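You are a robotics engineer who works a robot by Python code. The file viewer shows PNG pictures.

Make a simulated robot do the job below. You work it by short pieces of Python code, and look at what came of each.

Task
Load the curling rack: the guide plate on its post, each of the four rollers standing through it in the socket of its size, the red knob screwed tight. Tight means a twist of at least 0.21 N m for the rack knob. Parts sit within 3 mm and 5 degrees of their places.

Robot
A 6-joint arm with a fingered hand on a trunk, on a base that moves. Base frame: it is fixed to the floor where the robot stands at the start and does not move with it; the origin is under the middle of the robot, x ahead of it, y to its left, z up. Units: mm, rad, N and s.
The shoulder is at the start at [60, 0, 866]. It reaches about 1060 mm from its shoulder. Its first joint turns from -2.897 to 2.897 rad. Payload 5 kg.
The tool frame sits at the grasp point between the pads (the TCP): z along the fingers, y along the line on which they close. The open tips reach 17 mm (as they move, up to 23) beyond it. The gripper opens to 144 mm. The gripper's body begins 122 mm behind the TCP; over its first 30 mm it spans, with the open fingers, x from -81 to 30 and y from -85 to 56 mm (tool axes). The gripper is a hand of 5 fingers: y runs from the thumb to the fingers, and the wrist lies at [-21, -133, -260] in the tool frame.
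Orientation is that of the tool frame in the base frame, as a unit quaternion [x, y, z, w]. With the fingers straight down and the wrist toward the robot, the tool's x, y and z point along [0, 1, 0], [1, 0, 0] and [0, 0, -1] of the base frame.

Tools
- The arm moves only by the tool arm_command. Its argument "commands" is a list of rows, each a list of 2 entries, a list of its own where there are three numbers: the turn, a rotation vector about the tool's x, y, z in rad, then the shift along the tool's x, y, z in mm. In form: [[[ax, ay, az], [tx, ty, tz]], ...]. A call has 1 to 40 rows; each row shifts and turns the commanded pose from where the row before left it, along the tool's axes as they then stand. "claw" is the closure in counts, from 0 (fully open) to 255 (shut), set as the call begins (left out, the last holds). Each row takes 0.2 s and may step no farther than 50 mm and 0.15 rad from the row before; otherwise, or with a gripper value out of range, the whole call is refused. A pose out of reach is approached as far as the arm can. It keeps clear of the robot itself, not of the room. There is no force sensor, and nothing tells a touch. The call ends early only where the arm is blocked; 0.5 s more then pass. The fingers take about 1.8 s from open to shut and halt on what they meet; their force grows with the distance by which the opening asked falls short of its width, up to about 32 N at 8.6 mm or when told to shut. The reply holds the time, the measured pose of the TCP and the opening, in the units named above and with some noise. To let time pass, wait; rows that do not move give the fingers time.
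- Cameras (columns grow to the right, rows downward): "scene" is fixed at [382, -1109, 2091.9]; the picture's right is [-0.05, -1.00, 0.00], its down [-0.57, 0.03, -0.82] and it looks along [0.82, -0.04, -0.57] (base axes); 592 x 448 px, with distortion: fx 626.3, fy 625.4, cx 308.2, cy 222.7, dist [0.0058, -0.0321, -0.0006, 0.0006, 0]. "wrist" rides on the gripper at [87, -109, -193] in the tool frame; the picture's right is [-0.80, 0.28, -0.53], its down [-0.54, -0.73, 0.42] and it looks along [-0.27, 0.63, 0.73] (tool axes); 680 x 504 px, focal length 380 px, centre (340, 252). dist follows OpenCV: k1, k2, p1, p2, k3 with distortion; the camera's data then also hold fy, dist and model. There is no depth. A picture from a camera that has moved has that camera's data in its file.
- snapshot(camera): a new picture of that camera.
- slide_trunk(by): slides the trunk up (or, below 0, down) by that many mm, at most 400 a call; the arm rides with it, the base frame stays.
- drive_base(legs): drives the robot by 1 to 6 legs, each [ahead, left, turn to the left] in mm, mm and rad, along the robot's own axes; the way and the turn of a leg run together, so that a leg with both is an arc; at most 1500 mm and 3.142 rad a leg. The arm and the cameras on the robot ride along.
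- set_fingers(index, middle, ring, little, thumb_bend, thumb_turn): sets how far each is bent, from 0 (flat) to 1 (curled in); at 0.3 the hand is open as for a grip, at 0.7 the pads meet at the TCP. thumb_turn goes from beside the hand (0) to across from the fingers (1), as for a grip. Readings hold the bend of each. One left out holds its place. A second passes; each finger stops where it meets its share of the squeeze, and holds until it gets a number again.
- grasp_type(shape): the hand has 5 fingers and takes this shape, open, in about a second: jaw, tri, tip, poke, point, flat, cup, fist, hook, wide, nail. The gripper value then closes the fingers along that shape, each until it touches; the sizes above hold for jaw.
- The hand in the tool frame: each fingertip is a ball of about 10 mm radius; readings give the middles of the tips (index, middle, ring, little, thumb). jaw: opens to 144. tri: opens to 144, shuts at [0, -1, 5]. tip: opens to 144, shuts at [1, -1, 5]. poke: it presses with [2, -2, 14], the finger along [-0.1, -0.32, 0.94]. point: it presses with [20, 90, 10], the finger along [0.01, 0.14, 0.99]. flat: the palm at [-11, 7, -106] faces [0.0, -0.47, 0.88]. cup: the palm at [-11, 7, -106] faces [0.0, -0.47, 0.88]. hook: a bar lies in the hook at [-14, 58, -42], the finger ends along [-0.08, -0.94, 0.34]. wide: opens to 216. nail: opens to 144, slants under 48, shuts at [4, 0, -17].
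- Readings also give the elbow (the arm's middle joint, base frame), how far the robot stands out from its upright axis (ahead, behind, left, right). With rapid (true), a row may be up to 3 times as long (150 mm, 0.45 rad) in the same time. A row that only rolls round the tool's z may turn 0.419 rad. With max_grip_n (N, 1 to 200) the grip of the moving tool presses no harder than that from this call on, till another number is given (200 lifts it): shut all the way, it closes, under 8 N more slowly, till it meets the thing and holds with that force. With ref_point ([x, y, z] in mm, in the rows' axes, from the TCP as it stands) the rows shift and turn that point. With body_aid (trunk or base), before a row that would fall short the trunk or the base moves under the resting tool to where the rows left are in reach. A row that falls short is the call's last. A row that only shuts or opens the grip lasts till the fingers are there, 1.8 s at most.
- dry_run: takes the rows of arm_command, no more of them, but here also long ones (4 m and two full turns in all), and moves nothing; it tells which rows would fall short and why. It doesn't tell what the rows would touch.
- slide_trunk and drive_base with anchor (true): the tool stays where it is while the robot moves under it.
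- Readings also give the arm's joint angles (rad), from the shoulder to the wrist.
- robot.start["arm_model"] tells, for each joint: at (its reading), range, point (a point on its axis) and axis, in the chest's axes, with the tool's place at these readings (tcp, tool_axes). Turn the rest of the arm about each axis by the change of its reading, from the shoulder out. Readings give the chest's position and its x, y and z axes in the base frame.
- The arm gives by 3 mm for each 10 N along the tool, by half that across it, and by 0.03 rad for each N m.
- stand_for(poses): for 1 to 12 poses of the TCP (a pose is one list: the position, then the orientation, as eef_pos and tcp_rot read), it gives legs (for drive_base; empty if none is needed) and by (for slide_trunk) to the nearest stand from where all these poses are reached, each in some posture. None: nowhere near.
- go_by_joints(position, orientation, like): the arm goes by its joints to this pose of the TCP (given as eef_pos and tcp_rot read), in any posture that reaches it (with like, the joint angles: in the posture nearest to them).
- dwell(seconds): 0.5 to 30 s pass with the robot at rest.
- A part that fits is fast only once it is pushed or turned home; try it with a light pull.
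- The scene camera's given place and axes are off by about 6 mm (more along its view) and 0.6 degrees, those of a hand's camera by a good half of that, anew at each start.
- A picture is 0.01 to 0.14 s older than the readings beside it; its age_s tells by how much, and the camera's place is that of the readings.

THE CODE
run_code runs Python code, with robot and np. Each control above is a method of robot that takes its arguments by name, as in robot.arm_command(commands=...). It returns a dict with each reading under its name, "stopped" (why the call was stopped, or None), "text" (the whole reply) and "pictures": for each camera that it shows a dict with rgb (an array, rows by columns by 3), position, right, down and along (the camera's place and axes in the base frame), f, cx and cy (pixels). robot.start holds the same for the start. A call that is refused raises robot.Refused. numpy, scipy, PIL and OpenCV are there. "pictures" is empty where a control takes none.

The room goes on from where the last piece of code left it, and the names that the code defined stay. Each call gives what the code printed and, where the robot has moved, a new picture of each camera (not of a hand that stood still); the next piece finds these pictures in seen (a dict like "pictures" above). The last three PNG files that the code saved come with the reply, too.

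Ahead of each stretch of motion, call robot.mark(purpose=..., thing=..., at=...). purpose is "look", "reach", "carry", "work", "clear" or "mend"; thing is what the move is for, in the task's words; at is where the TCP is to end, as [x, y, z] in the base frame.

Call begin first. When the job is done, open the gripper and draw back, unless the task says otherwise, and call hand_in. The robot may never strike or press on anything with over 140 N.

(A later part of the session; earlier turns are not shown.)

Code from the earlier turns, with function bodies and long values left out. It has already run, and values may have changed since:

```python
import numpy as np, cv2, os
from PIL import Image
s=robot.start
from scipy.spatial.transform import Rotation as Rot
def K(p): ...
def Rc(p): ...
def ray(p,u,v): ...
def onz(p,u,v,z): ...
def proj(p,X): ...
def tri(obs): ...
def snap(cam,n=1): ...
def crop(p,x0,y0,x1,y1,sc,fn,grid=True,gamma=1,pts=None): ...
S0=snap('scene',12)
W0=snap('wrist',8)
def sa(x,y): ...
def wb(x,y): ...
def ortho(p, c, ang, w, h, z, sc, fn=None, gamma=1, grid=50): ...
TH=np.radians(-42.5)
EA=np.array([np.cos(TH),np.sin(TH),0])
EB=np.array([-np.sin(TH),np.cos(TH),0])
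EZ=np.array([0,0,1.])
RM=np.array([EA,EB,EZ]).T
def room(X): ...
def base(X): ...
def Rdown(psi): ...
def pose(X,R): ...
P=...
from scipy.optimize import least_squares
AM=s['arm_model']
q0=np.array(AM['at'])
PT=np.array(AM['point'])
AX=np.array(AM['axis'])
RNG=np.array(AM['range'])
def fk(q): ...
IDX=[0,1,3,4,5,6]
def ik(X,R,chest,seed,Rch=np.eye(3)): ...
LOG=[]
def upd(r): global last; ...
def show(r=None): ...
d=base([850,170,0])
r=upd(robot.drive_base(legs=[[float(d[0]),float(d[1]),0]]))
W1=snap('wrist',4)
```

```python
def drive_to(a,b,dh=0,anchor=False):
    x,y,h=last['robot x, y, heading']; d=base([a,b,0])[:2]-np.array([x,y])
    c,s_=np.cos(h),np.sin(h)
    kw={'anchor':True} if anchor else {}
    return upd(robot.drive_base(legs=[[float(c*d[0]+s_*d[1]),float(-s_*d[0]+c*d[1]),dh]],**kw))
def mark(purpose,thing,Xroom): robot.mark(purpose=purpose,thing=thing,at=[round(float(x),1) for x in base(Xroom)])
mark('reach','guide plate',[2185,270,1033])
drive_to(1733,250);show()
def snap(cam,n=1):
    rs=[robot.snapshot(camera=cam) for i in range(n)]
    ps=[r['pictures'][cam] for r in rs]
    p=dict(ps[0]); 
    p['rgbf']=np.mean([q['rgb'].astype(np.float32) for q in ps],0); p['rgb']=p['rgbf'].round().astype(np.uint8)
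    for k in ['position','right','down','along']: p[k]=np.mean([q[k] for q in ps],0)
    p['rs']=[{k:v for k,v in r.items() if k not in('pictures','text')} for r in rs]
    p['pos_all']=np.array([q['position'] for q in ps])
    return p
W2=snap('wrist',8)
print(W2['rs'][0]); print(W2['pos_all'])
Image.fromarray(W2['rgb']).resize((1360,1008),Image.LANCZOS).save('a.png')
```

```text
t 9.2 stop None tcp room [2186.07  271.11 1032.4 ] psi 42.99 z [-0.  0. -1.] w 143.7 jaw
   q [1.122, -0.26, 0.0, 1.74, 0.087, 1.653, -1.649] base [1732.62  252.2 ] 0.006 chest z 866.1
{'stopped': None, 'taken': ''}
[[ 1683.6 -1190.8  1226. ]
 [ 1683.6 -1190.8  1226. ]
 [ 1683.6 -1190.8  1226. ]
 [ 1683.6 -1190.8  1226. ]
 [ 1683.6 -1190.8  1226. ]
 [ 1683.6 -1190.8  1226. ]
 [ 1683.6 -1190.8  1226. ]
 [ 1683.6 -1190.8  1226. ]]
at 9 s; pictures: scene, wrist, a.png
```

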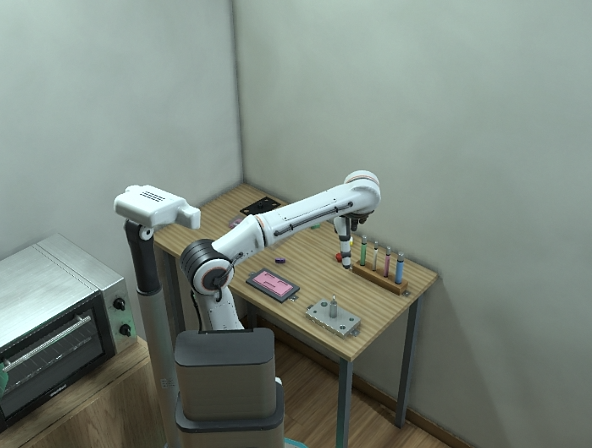

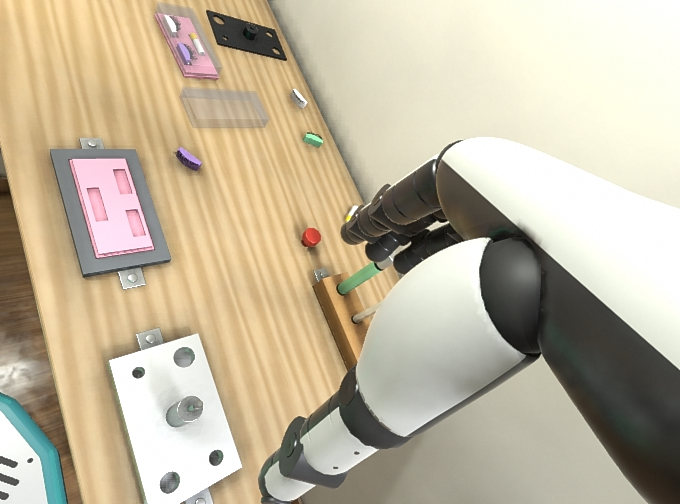

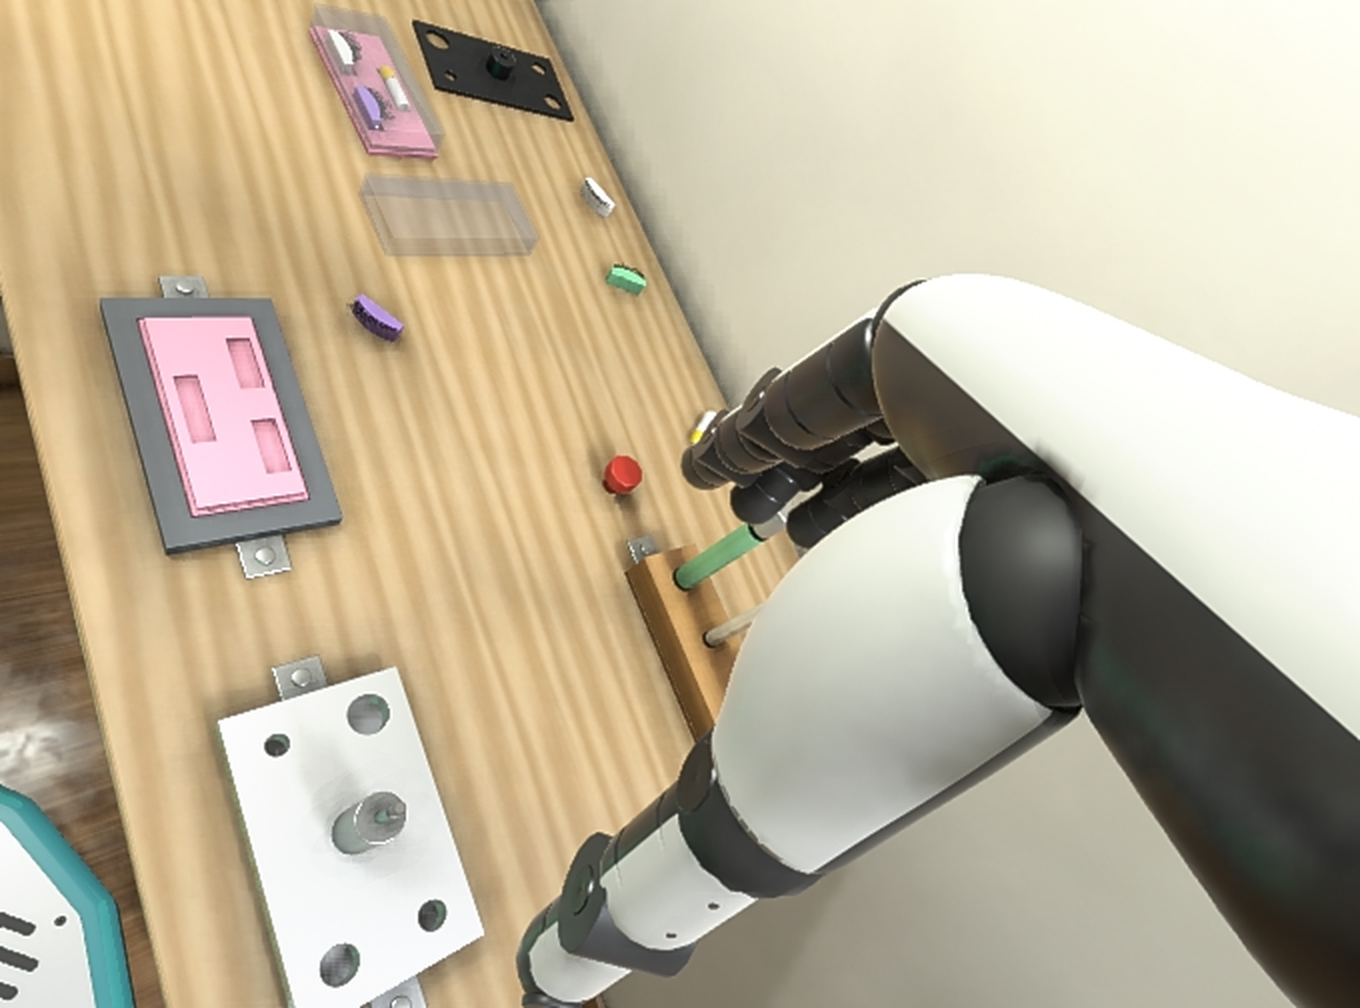

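```python
def camtool(p,r):
    R=Rot.from_quat(r['tcp_rot']).as_matrix()
    print(R.T@(p['position']-np.array(r['eef_pos'])), (R.T@Rc(p)).T.round(4).tolist())
np.set_printoptions(precision=3)
camtool(W0,s);camtool(s['pictures']['wrist'],s);camtool(W1,LOG[0]);camtool(W2,LOG[1]);camtool(seen['wrist'],LOG[1])
print(LOG[1])
crop(W2,95,320,255,504,6,'a.png',gamma=1.6)
crop(W2,195,0,295,70,12,'b.png',gamma=.55)
crop(W2,290,215,400,335,9,'c.png')
```

```text
[  88.  -109.8 -191. ] [[-0.796, 0.2838, -0.5348], [-0.5429, -0.7253, 0.4233], [-0.2677, 0.6273, 0.7313]]
[  88.  -109.8 -191. ] [[-0.796, 0.2838, -0.5348], [-0.5429, -0.7253, 0.4233], [-0.2677, 0.6273, 0.7313]]
[  86.996 -110.624 -191.509] [[-0.7963, 0.2818, -0.5352], [-0.5426, -0.7241, 0.4259], [-0.2676, 0.6295, 0.7295]]
[  87.416 -110.837 -193.32 ] [[-0.795, 0.2835, -0.5363], [-0.5435, -0.7256, 0.4221], [-0.2695, 0.627, 0.7309]]
[  87.416 -110.837 -193.32 ] [[-0.795, 0.2835, -0.5363], [-0.5435, -0.7256, 0.4221], [-0.2695, 0.627, 0.7309]]
{'stopped': None, 'clock': 9.2, 'eef_pos': [1794.9, -1277.0, 1032.4], 'tcp_rot': [0.704, 0.71, 0.0, -0.001], 'grip_width': 143.7, 'shape': 'jaw', 'bend': [0.3, 0.3, 0.3, 0.3, 0.3, 0.97], 'fingertips': [[9.2, 81.0, 4.3], [-15.9, 82.2, 5.4], [-38.5, 83.6, 0.3], [-61.0, 79.9, -26.1], [-0.1, -82.8, 2.9]], 'joint angles': [1.122, -0.26, 0.0, 1.74, 0.087, 1.653, -1.649], 'elbow': [1483.4, -936.7, 1217.5], 'trunk travel left (down, up)': [-275.0, 315.0], 'robot x, y, heading': [1447.8, -984.6, 0.006], 'stands out': [454.0, 319.0, 319.0, 385.0], 'chest position': [1446.5, -983.0, 866.1], 'chest axes': [[1.0, 0.0075, 0.0001], [-0.0075, 1.0, 0.0001], [-0.0001, -0.0001, 1.0]]}
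at 9 s; pictures: a.png, b.png, c.png
```

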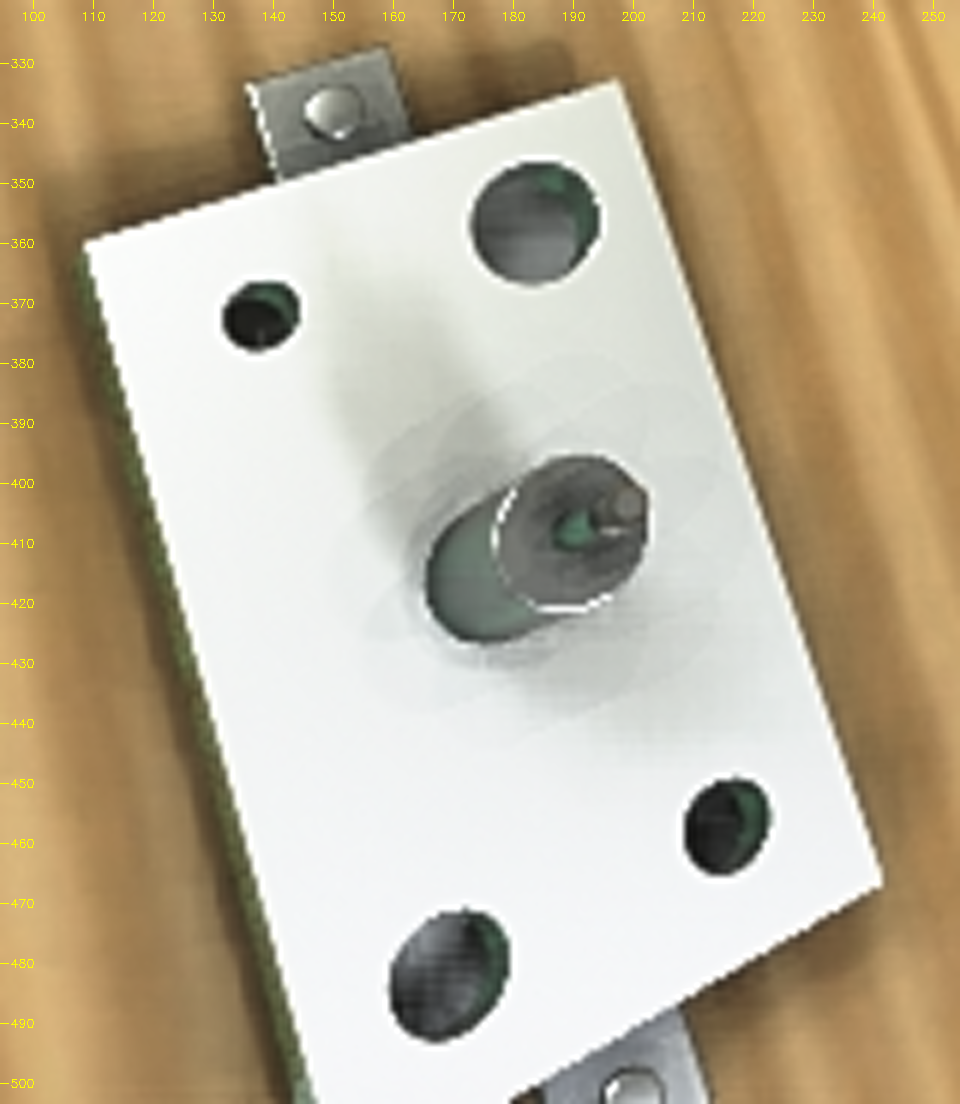

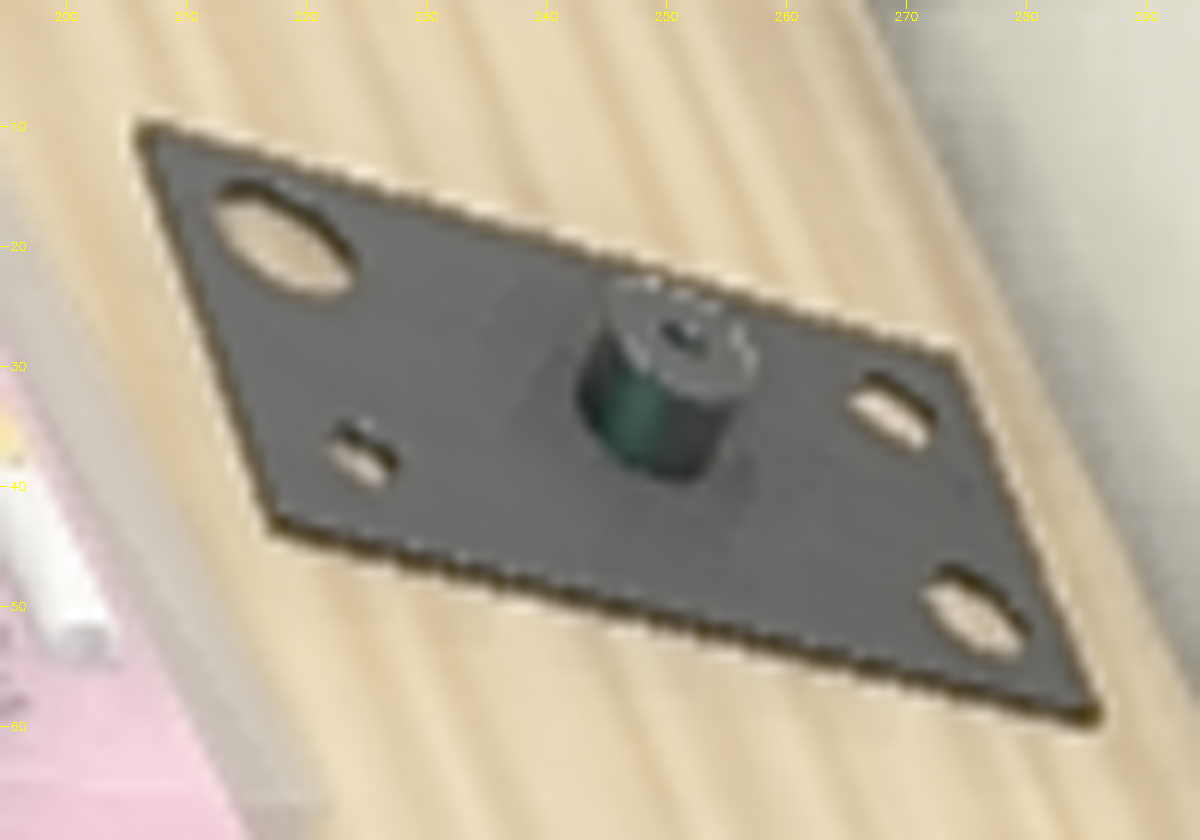

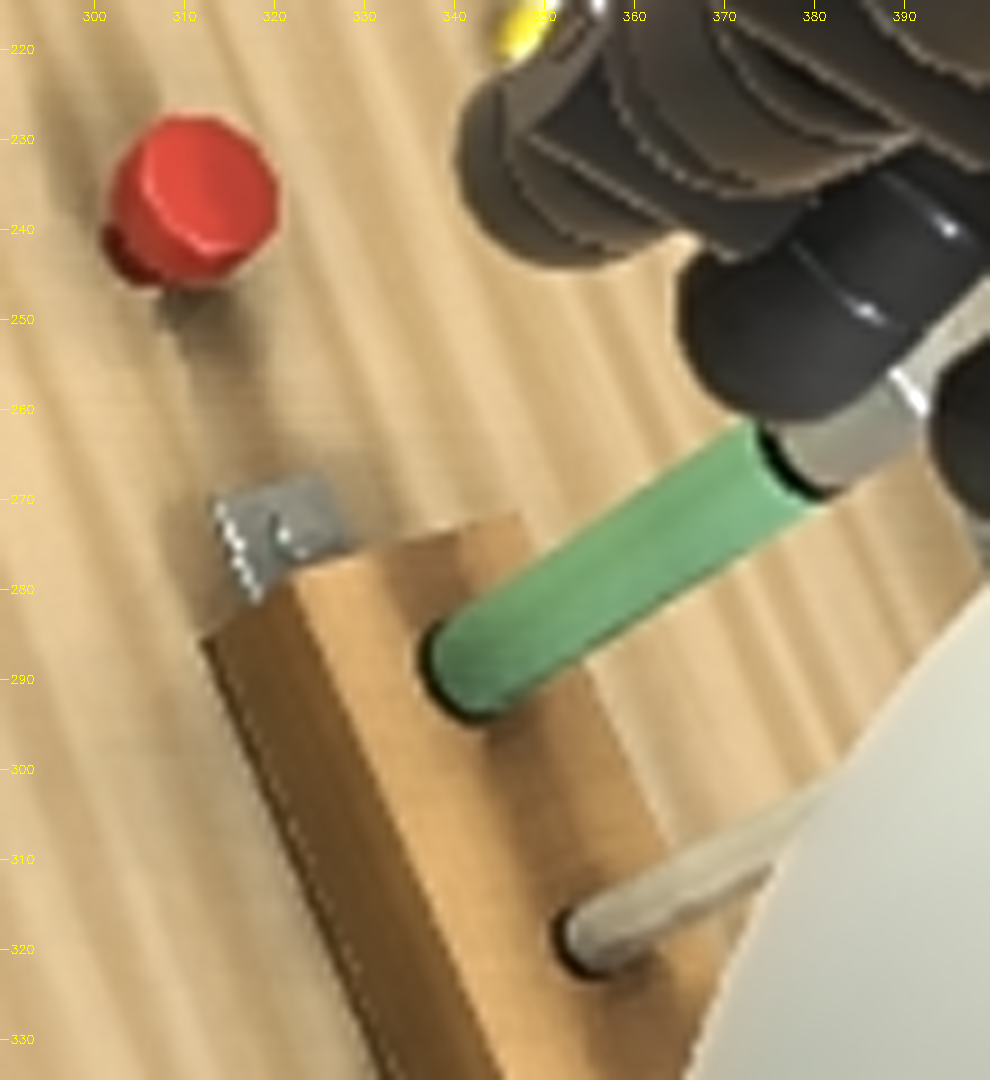

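```python
np.set_printoptions(precision=4)
for p in (W0,W1,W2): print(p['position'],Rc(p)[2])
for r in (s,LOG[0],LOG[1]):
    pp,R,_=fk(np.array(r['joint angles'])); A=np.array(r['chest axes']).T
    print(A@pp+r['chest position'],r['eef_pos'],r['chest position'],r['robot x, y, heading'])
np.set_printoptions(precision=2)
# triangulate with scene
def s9(x,y): return (290+(x+.5)/9-.5,220+(y+.5)/9-.5)
def w6(x,y): return (95+(x+.5)/6-.5,320+(y+.5)/6-.5)
for n,a,b in [('big',(306,758),(535,223)),('small',(226,826),(261,316)),('pink',(553,896),(727,826)),('green',(473,968),(450,975)),('c1',(141,833),(85,243)),('c2',(301,703),(620,80)),('c3',(638,890),(884,884)),('shoulder',(391,752),(571,533)),('top',(396,675),(625,505))]:
    X,e=tri([(S0,*s9(*a)),(W2,*w6(*b))]);print(n,room(X),e[0])
def s12(x,y): return (220+(x+.5)/12-.5,185+(y+.5)/12-.5)
def w12(x,y): return (195+(x+.5)/12-.5,0+(y+.5)/12-.5)
for n,a,b in [('c1',(236,314),(135,120)),('c2',(412,412),(272,518)),('c3',(735,231),(1103,710)),('c4',(559,138),(958,353)),('hub',(486,226),(683,336))]:
    X,e=tri([(S0,*s12(*a)),(W2,*w12(*b))]);print(n,room(X),e[0])
ortho(W2,base([2147,272,0]),TH-np.pi/2,220,160,785,5,'a.png',grid=10,gamma=1.5)
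ortho(W2,base([2440,861,0]),TH-np.pi/2,300,300,765,3.5,'b.png',grid=20,gamma=.6)
```

```text
[ 236.  -208.9 1224.5] [ 0.5348 -0.4233 -0.7313]
[ 985.2 -654.  1225.3] [ 0.5329 -0.4236 -0.7325]
[ 1683.6 -1190.8  1226. ] [ 0.5348 -0.4218 -0.7322]
[ 344.8794 -295.5206 1033.3566] [345.8, -296.9, 1033.5] [-1.0, 0.1, 866.1] [1.7, 0.5, -0.001]
[1097.5757 -739.9058 1032.8585] [1095.5, -740.1, 1033.2] [749.7, -446.2, 865.8] [748.6, -448.3, 0.008]
[ 1794.7753 -1276.2403  1034.3341] [1794.9, -1277.0, 1032.4] [1446.5, -983.0, 866.1] [1447.8, -984.6, 0.006]
big [2168.41  318.13  778.  ] 2.5050515521456447
small [2121.94  316.74  781.13] 3.2179081182019647
pink [2167.63  210.34  779.59] 0.40744986988511955
green [2121.57  209.77  781.66] 0.9974928301482784
c1 [2100.28  336.65  782.23] 3.7613176935393775
c2 [2191.89  339.34  774.77] 2.9133495289879456
c3 [2188.9   189.87  779.5 ] 0.5040291794245407
shoulder [2146.17  264.45  827.47] 1.5152953348046214
top [2146.3   264.21  861.13] 2.134594711329782
c1 [2348.15  852.83  807.76] 4.587067800377353
c2 [2339.97  771.47  812.53] 5.619243953846732
c3 [2421.26  710.53  859.79] 3.988214692119924
c4 [2451.79  811.21  835.39] 2.8467718614777104
hub [2395.8   789.87  841.47] 4.0189181247493195
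at 9 s; pictures: a.png, b.png
```

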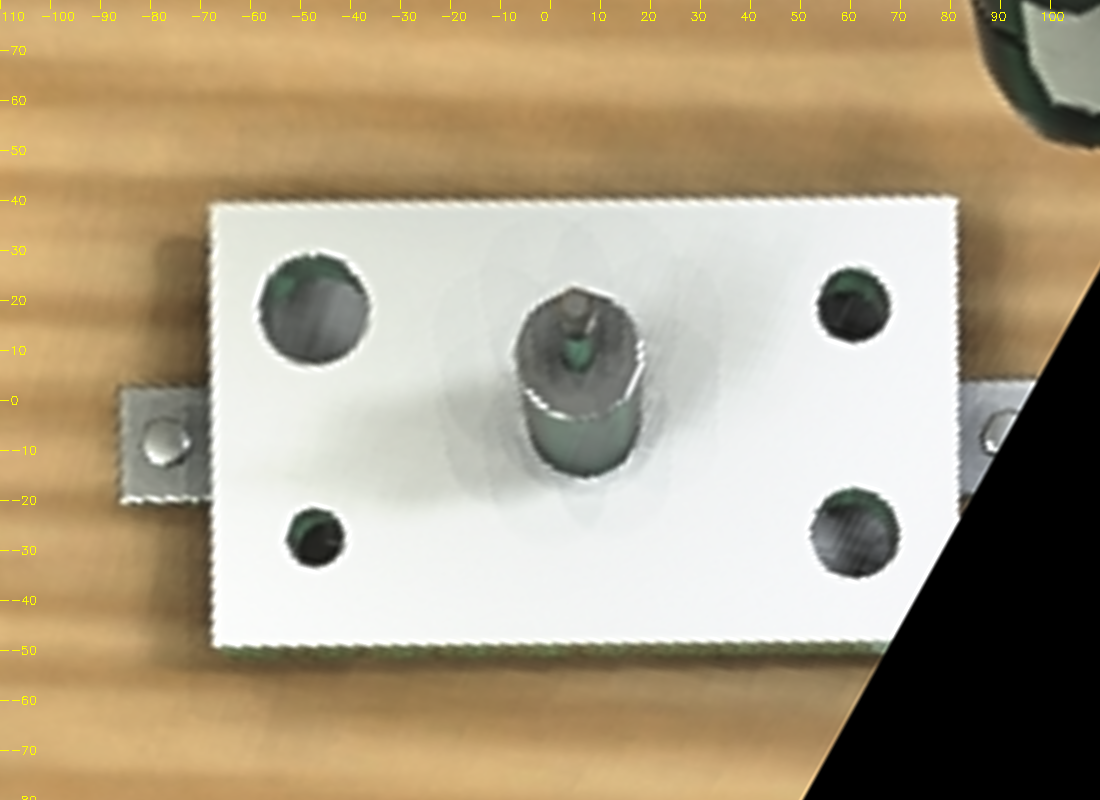

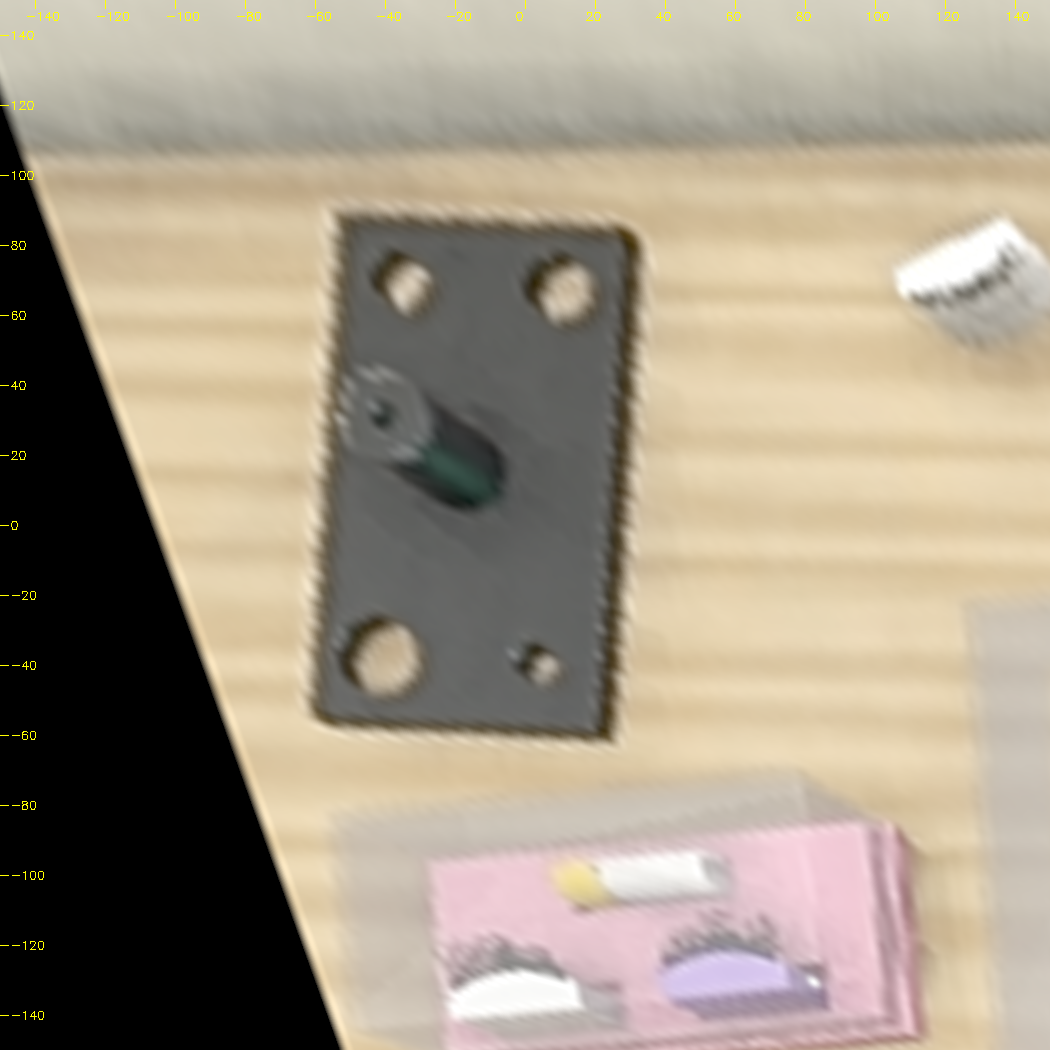

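```python
def chest(): return np.array(last['chest position']),np.array(last['chest axes']).T
ch,Rch=chest()
for zt in [900,950,1000,1050,1100]:
    c=ch.copy();c[2]=zt
    out=[]
    for ps in [15,30,45,60,75,90]:
        q,e=ik(base([2455,877,785]),Rdown(ps),c,[0.1,.9,0,1,0,1.,-.5],Rch); out.append((ps,round(q[3],2),round(e,1)))
    print(zt,[tuple(map(float,o)) for o in out])
for u,v in [(267,0),(300,62),(330,125),(352,178)]: print(room(onz(W2,u,v,760)))
crop(W2,240,0,380,220,5,'a.png')
```

```text
900 [(15.0, 0.21, 9.9), (30.0, 0.21, 5.2), (45.0, 0.21, 8.3), (60.0, 0.21, 18.7), (75.0, 0.21, 35.3), (90.0, 0.21, 56.3)]
950 [(15.0, 0.21, 4.3), (30.0, 0.28, 0.0), (45.0, 0.21, 2.7), (60.0, 0.21, 13.3), (75.0, 0.21, 30.1), (90.0, 0.21, 51.3)]
1000 [(15.0, 0.21, 1.0), (30.0, 0.44, 0.0), (45.0, 0.3, 0.0), (60.0, 0.21, 10.2), (75.0, 0.21, 27.1), (90.0, 0.21, 48.5)]
1050 [(15.0, 0.21, 0.0), (30.0, 0.47, 0.0), (45.0, 0.36, 0.0), (60.0, 0.21, 9.3), (75.0, 0.21, 26.5), (90.0, 0.21, 47.9)]
1100 [(15.0, 0.21, 1.5), (30.0, 0.42, 0.0), (45.0, 0.25, 0.0), (60.0, 0.21, 10.9), (75.0, 0.21, 28.1), (90.0, 0.21, 49.6)]
[2552.23 1011.27  760.  ]
[2563.96  837.72  760.  ]
[2565.29  673.97  760.  ]
[2557.87  547.75  760.  ]
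at 9 s; pictures: a.png
```

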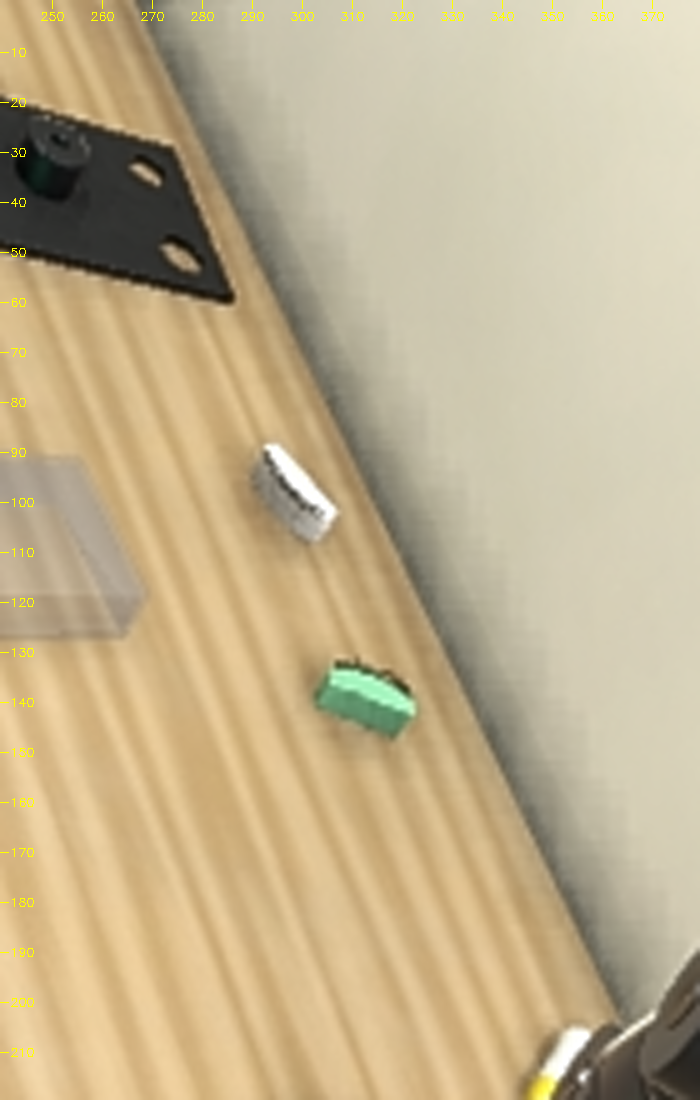

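```python
crop(W1,430,40,540,150,9,'a.png',gamma=.7)
crop(W1,300,80,400,180,9,'b.png')
crop(W1,200,220,390,370,6,'c.png',gamma=.7)
```

```text
at 9 s; pictures: a.png, b.png, c.png
```

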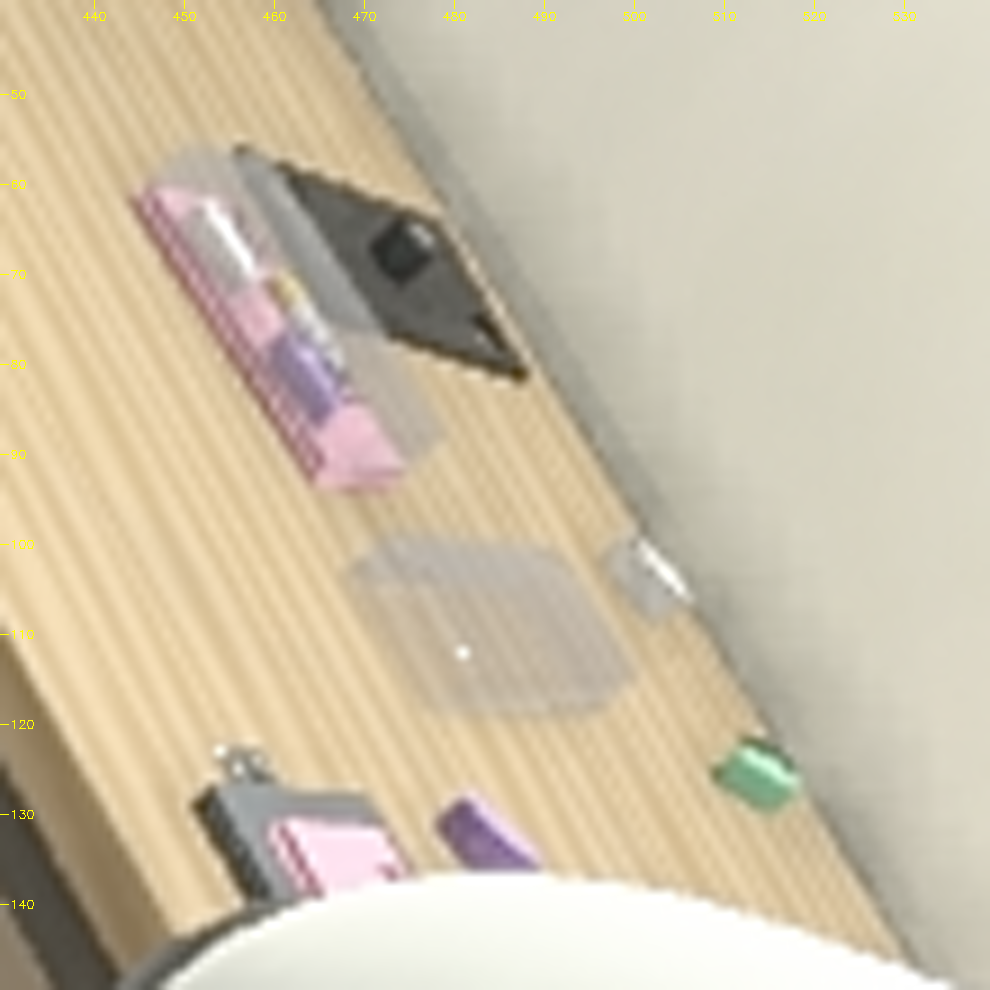

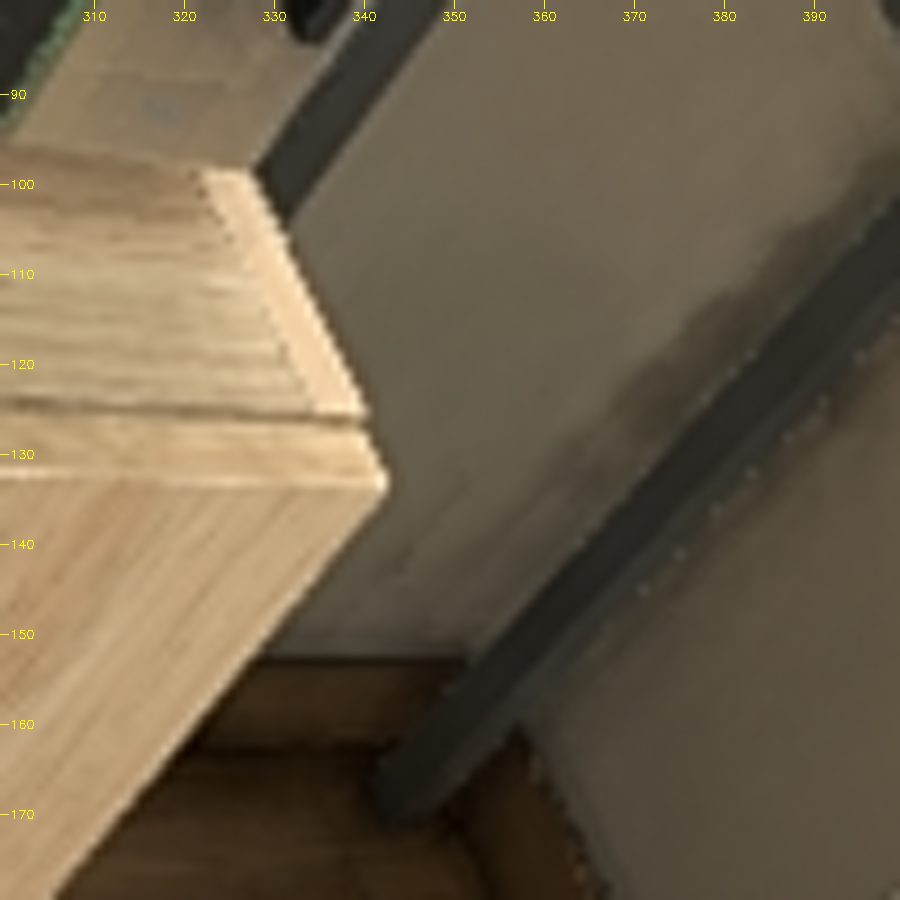

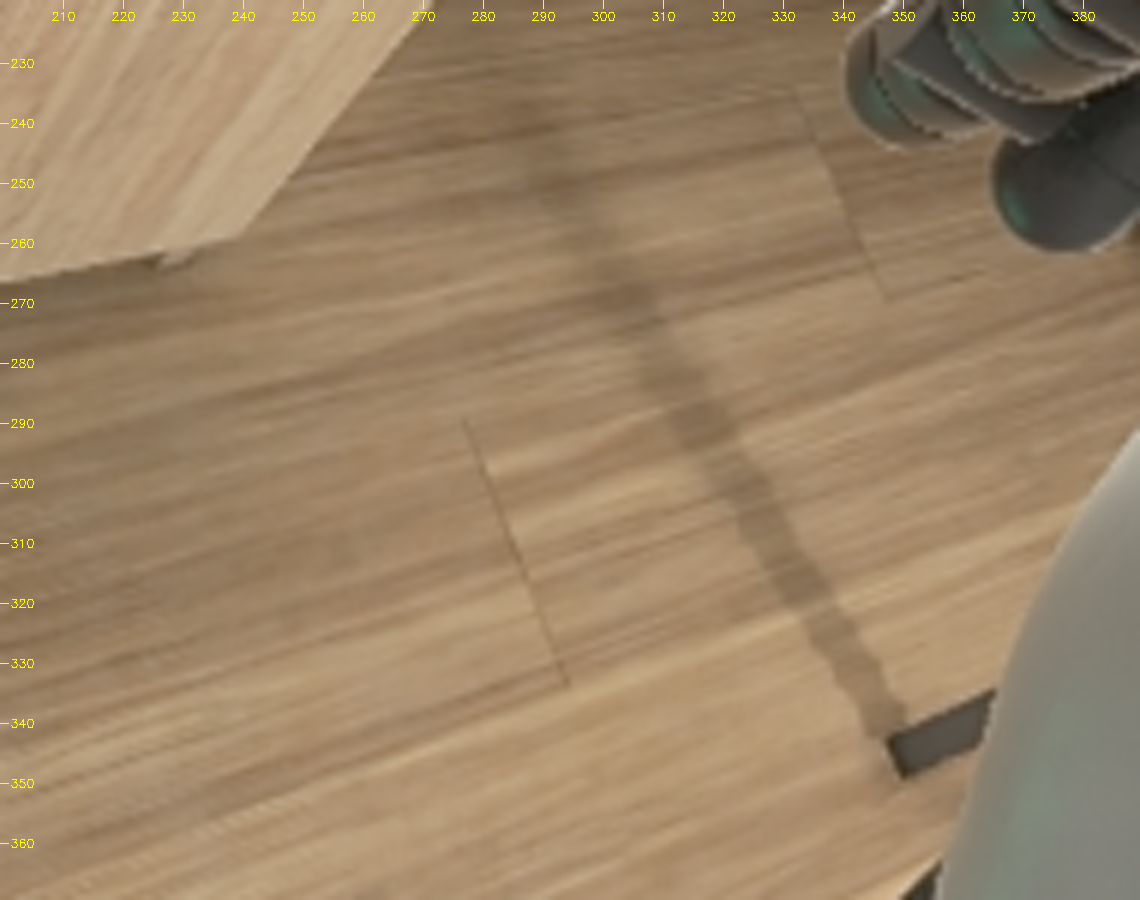

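```python
def u9(x,y): return (430+(x+.5)/9-.5,40+(y+.5)/9-.5)
for n,a,b in [('c1',(232,146),(135,120)),('c3',(528,376),(1103,710)),('c4',(447,218),(958,353)),('hub',(415,236),(683,336)),('green',(757,772),None)]:
    X,e=tri([(W1,*u9(*a)),(W2,*(w12(*b) if b else (313.3,139.5)))]);print(n,room(X),e[0])
X,e=tri([(W1,452,128.3),(W2,50.5,149.3)]);print('tray',room(X),e[0])
X,e=tri([(W1,342.7,133.3),(W0,492,98.5)]);print('cab',room(X),e[0])
print(room(onz(W1,342.7,133.3,X[2])), room(onz(W1,229,263.5,0)),room(onz(W1,347,342.5,0)),room(onz(W1,350,349.3,0)))
Xc=tri([(W1,342.7,133.3),(W0,492,98.5)])[0]
for z in (0,30,60): print(z,room(onz(W1,239.5,258,z)))
```

```text
c1 [2376.28  906.76  777.11] 1.6111278079258615
c3 [2514.39  821.17  776.52] 1.3154403893752207
c4 [2514.57  895.61  780.81] 1.8253588131658984
hub [2446.8   864.89  791.8 ] 0.06721625751336871
green [2485.44  622.85  781.6 ] 3.1458507818504415
tray [2094.88  592.86  781.38] 0.6896290332534032
cab [1748.52  608.63  730.21] 4.460457056716951
[1746.75  602.97  730.21] [1735.1   615.41    0.  ] [2083.92  199.98    0.  ] [2084.61  171.73    0.  ]
0 [1780.66  628.53    0.  ]
30 [1765.66  617.63   30.  ]
60 [1750.67  606.73   60.  ]
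at 9 s; pictures: none, as the robot has not moved
```

```python
mark('reach','guide plate',[2449,869,785])
r=upd(robot.grasp_type(shape='tri'));show();print(r['bend'],r['fingertips'])
r=upd(robot.slide_trunk(by=160,anchor=True));show()
print(robot.dry_run(commands=[[[0,0,.1],[0,40,0]]]))
```

```text
t 10.1 stop None tcp room [2186.06  270.97 1032.4 ] psi 42.99 z [-0.  0. -1.] w 142.0 tri
   q [1.122, -0.26, 0.0, 1.742, 0.087, 1.653, -1.649] base [1732.47  252.2 ] 0.006 chest z 866.1
[0.31, 0.3, 0.94, 0.92, 0.31, 0.97] [[12.5, 80.8, 5.0], [-13.0, 82.7, 6.4], [-35.6, -10.3, -75.2], [-51.8, -12.8, -79.0], [-0.1, -82.8, 2.9]]
t 13.0 stop None tcp room [2186.52  271.66 1033.2 ] psi 42.99 z [-0.  0. -1.] w 142.0 tri
   q [1.122, -0.253, 0.0, 2.126, 0.323, 1.25, -1.742] base [1732.47  252.2 ] 0.006 chest z 1025.5
{'stopped': None, 'text': 'every row is in reach\nfingertips at the last pose, as now bent (base frame): [[1917.0, -1271.0, 1028.0], [1915.0, -1297.0, 1027.0], [1822.0, -1310.0, 1111.0], [1818.0, -1326.0, 1120.0], [1752.0, -1269.0, 1030.0]]', 'every row is in reach': '', 'fingertips at the last pose, as now bent (base frame)': [[1917.0, -1271.0, 1028.0], [1915.0, -1297.0, 1027.0], [1822.0, -1310.0, 1111.0], [1818.0, -1326.0, 1120.0], [1752.0, -1269.0, 1030.0]], 'pictures': {}}
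at 13 s; pictures: scene, wrist
```

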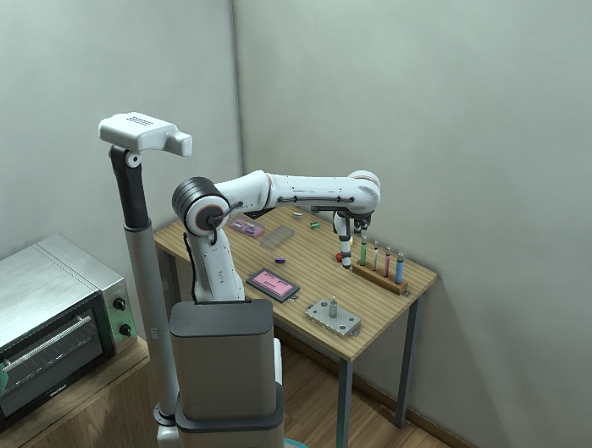

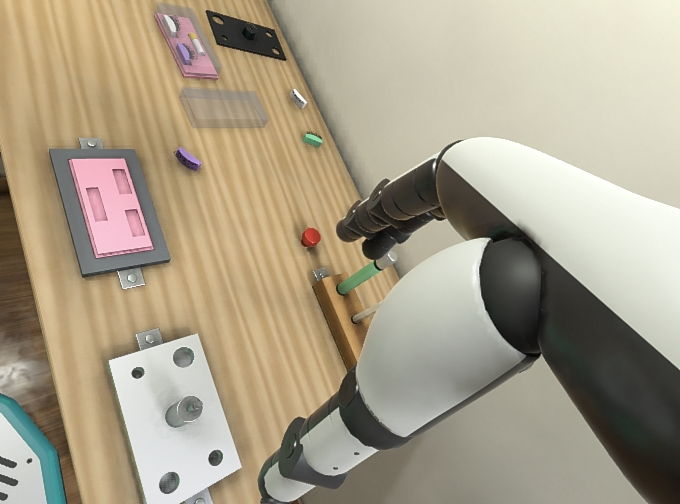

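```python
W3=snap('wrist',8)
print(W3['position'],Rc(W3)[2],W2['position'])
FT='fingertips at the last pose, as now bent (base frame)'
def meas(r=None):
    r=r or last; return np.array(r['eef_pos'],float),Rot.from_quat(r['tcp_rot']).as_matrix()
p,R=meas()
d=robot.dry_run(commands=[[[0,0,.5],[0,100,0]]]); print(d['text'])
Rn=R@Rot.from_rotvec([0,0,.5]).as_matrix(); ft=np.array(last['fingertips'])
print('shift first',p+R@[0,100,0]+Rn@ft[0],' turn first',p+Rn@[0,100,0]+Rn@ft[0])
d=robot.dry_run(commands=[[[0,0,0],[0,0,0]]]); print(d['text']); print(p+ft@R.T)
```

```text
[ 1684.7 -1190.5  1223.9] [ 0.53 -0.43 -0.73] [ 1683.6 -1190.8  1226. ]
every row is in reach
fingertips at the last pose, as now bent (base frame): [[1972.0, -1303.0, 1028.0], [1961.0, -1326.0, 1027.0], [1869.0, -1302.0, 1111.0], [1860.0, -1315.0, 1120.0], [1822.0, -1237.0, 1030.0]]
shift first [ 1973.51 -1302.33  1028.11]  turn first [ 1961.67 -1350.38  1028.06]
every row is in reach
fingertips at the last pose, as now bent (base frame): [[1876.0, -1263.0, 1028.0], [1877.0, -1289.0, 1027.0], [1785.0, -1312.0, 1111.0], [1783.0, -1328.0, 1120.0], [1712.0, -1277.0, 1030.0]]
[[ 1876.57 -1262.61  1028.31]
 [ 1878.4  -1289.19  1026.67]
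 [ 1786.21 -1312.19  1111.16]
 [ 1783.86 -1328.72  1119.74]
 [ 1712.8  -1277.7   1030.42]]
at 13 s; pictures: scene, wrist
```

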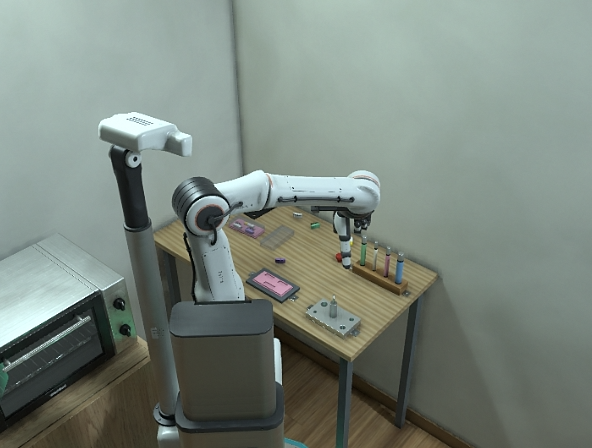

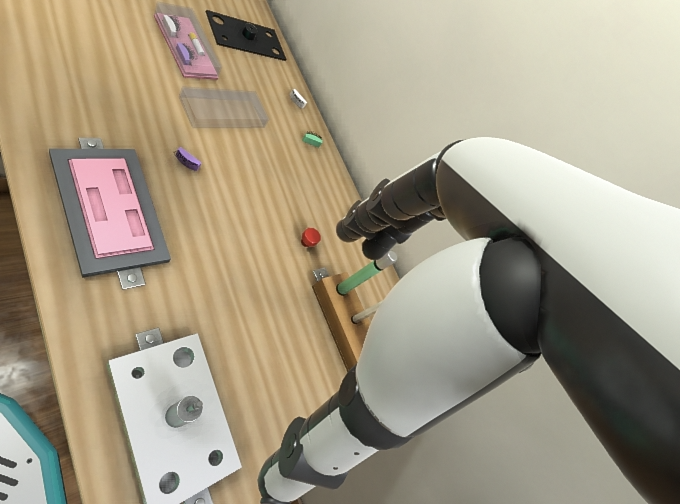

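```python
from scipy.spatial.transform import Slerp
def Rr(psi):  # room frame, tool down
    t=np.radians(psi); y=np.array([np.cos(t),np.sin(t),0]); z=np.array([0,0,-1.]); return np.array([np.cross(y,z),y,z]).T
def toroom(p):
    q=dict(p)
    for k in ['position','right','down','along']: q[k]=room(p[k])
    return q
def measr(r=None):
    p,R=meas(r); return room(p),RM.T@R
CMD=[np.array([2186.3,271.3,1033.0]),Rr(42.9)]
def plan(wps,v=40,w=.12,blend=0,ease=True,start=None):
    p0,R0=start or CMD
    P=[np.array(p0,float)]+[np.array(x[0],float) for x in wps]; Rs=[R0]
    for x in wps: Rs.append(Rs[-1] if x[1] is None else (Rr(x[1]) if np.isscalar(x[1]) else x[1]))
    vs=[x[2] if len(x)>2 else v for x in wps]
    T=[0]
    for i in range(len(wps)):
        T.append(T[-1]+max(np.linalg.norm(P[i+1]-P[i])/vs[i],Rot.from_matrix(Rs[i].T@Rs[i+1]).magnitude()/w,1e-6))
    T=np.array(T);P=np.array(P); sl=Slerp(T,Rot.from_matrix(np.array(Rs)))
    if ease and T[-1]>1.0:
        e=min(1.0,T[-1]/2); tot=T[-1]+2*e; n=int(np.ceil(tot)); t=np.arange(1,n+1)/n*tot
        u=np.where(t<2*e,t*t/(4*e),np.where(t>tot-2*e,T[-1]-(tot-t)**2/(4*e),t-e))
    else:
        n=max(1,int(np.ceil(T[-1]-1e-6))); u=np.arange(1,n+1)/n*T[-1]
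    u=np.clip(u,0,T[-1]); out=[]
    for ui in u:
        b=min(blend,ui,T[-1]-ui)
        uu=ui+np.linspace(-b,b,9)
        out.append((np.array([np.interp(uu,T,P[:,k]).mean() for k in range(3)]),sl([ui]).as_matrix()[0]))
    return out
def torows(poses,start=None):
    p,R=start or CMD; rows=[]
    for p2,R2 in poses:
        rows.append([[float(x) for x in Rot.from_matrix(R.T@R2).as_rotvec()],[float(x) for x in R.T@(p2-p)]]); p,R=p2,R2
    return rows
def run(poses,check=True,**kw):
    global CMD
    rows=torows(poses)
    if check:
        d=robot.dry_run(commands=rows)
        if not d['text'].startswith('every row is in reach'): print('DRY:',d['text']); raise RuntimeError('not in reach')
    r=upd(robot.arm_command(commands=rows,**kw))
    CMD=[poses[-1][0].copy(),poses[-1][1].copy()]
    p,R=measr(); LOG[-1]['cmd']=(CMD[0].copy(),CMD[1].copy())
    show(); print('   meas-cmd',p-CMD[0],'rot(mrad)',1000*Rot.from_matrix(R@CMD[1].T).as_rotvec())
    if r['stopped']: print('STOPPED',r['text'])
    return r
def go(wps,v=40,w=.12,blend=0,ease=True,**kw): return run(plan(wps,v,w,blend,ease),**kw)
V={}
def look(name,n=6):
    p=toroom(snap('wrist',n)); p['cmd']=(CMD[0].copy(),CMD[1].copy()); p['meas']=measr(); p['tips']=np.array(last['fingertips']); p['q']=last['joint angles']; V[name]=p; return p
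for nm,p in (('w2',W2),('w3',W3)):
    V[nm]=toroom(p);V[nm]['cmd']=(CMD[0].copy(),CMD[1].copy());V[nm]['meas']=measr();V[nm]['tips']=np.array(last['fingertips'])
SR=toroom(S0)
go([([2385,760,900],38)],claw=150)
print(last['fingertips'])
p=look('p1')
Image.fromarray(p['rgb']).resize((1360,1008),Image.LANCZOS).save('a.png')
```

```text
t 17.4 stop None tcp room [2383.9   760.97  900.5 ] psi 38.13 z [-0.   -0.01 -1.  ] w 59.1 tri
   q [0.131, 0.635, 0.0, 1.335, -0.105, 0.613, -0.241] base [1732.47  252.2 ] 0.006 chest z 1024.7
   meas-cmd [-1.1   0.97  0.5 ] rot(mrad) [-5.64  4.48  2.2 ]
[[12.3, 39.7, 5.4], [-12.4, 39.7, 6.3], [-35.1, -9.8, -78.0], [-52.2, -11.1, -87.0], [0.5, -41.4, 4.5]]
at 17 s; pictures: scene, wrist, a.png
```

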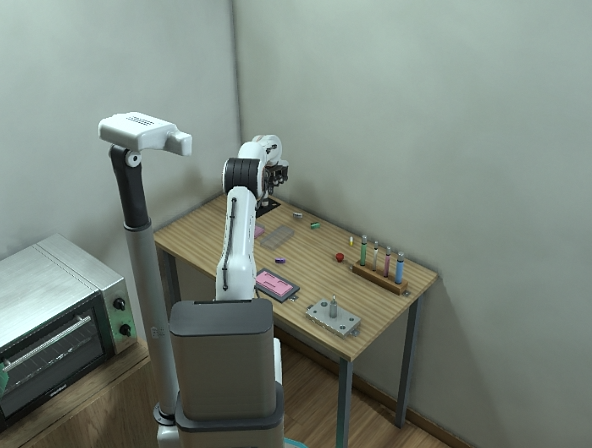

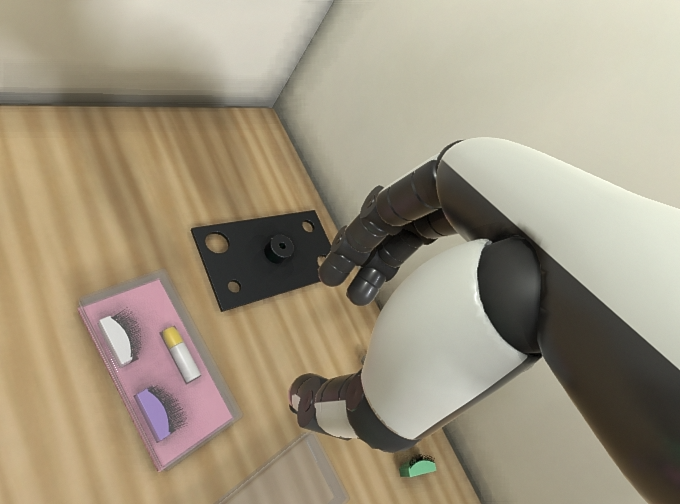

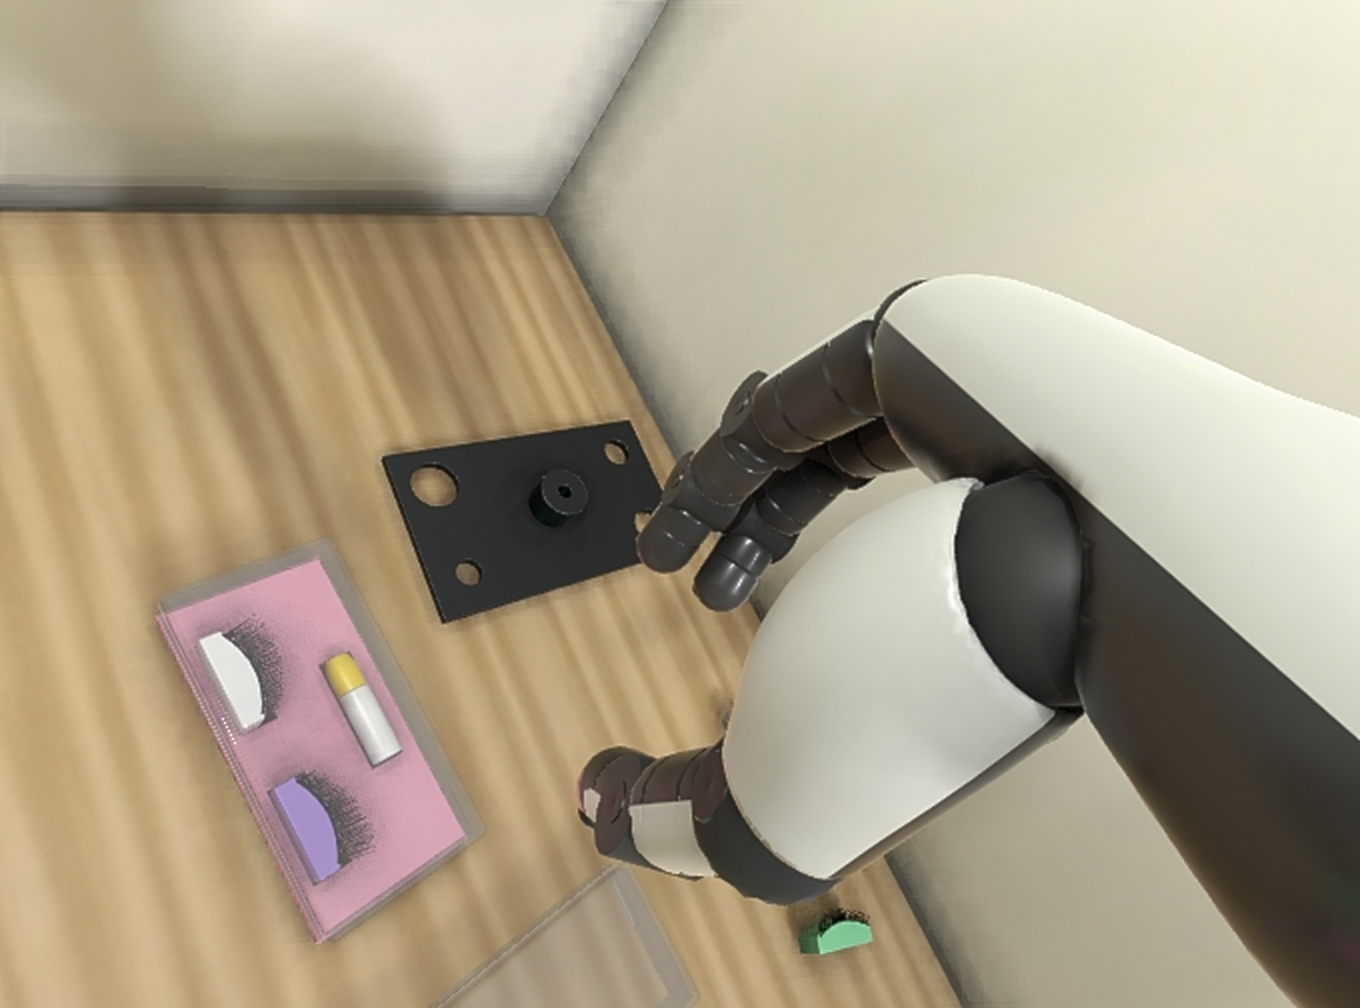

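```python
crop(V['p1'],185,200,345,320,8,'a.png',gamma=.5)
```

```text
at 17 s; pictures: a.png
```

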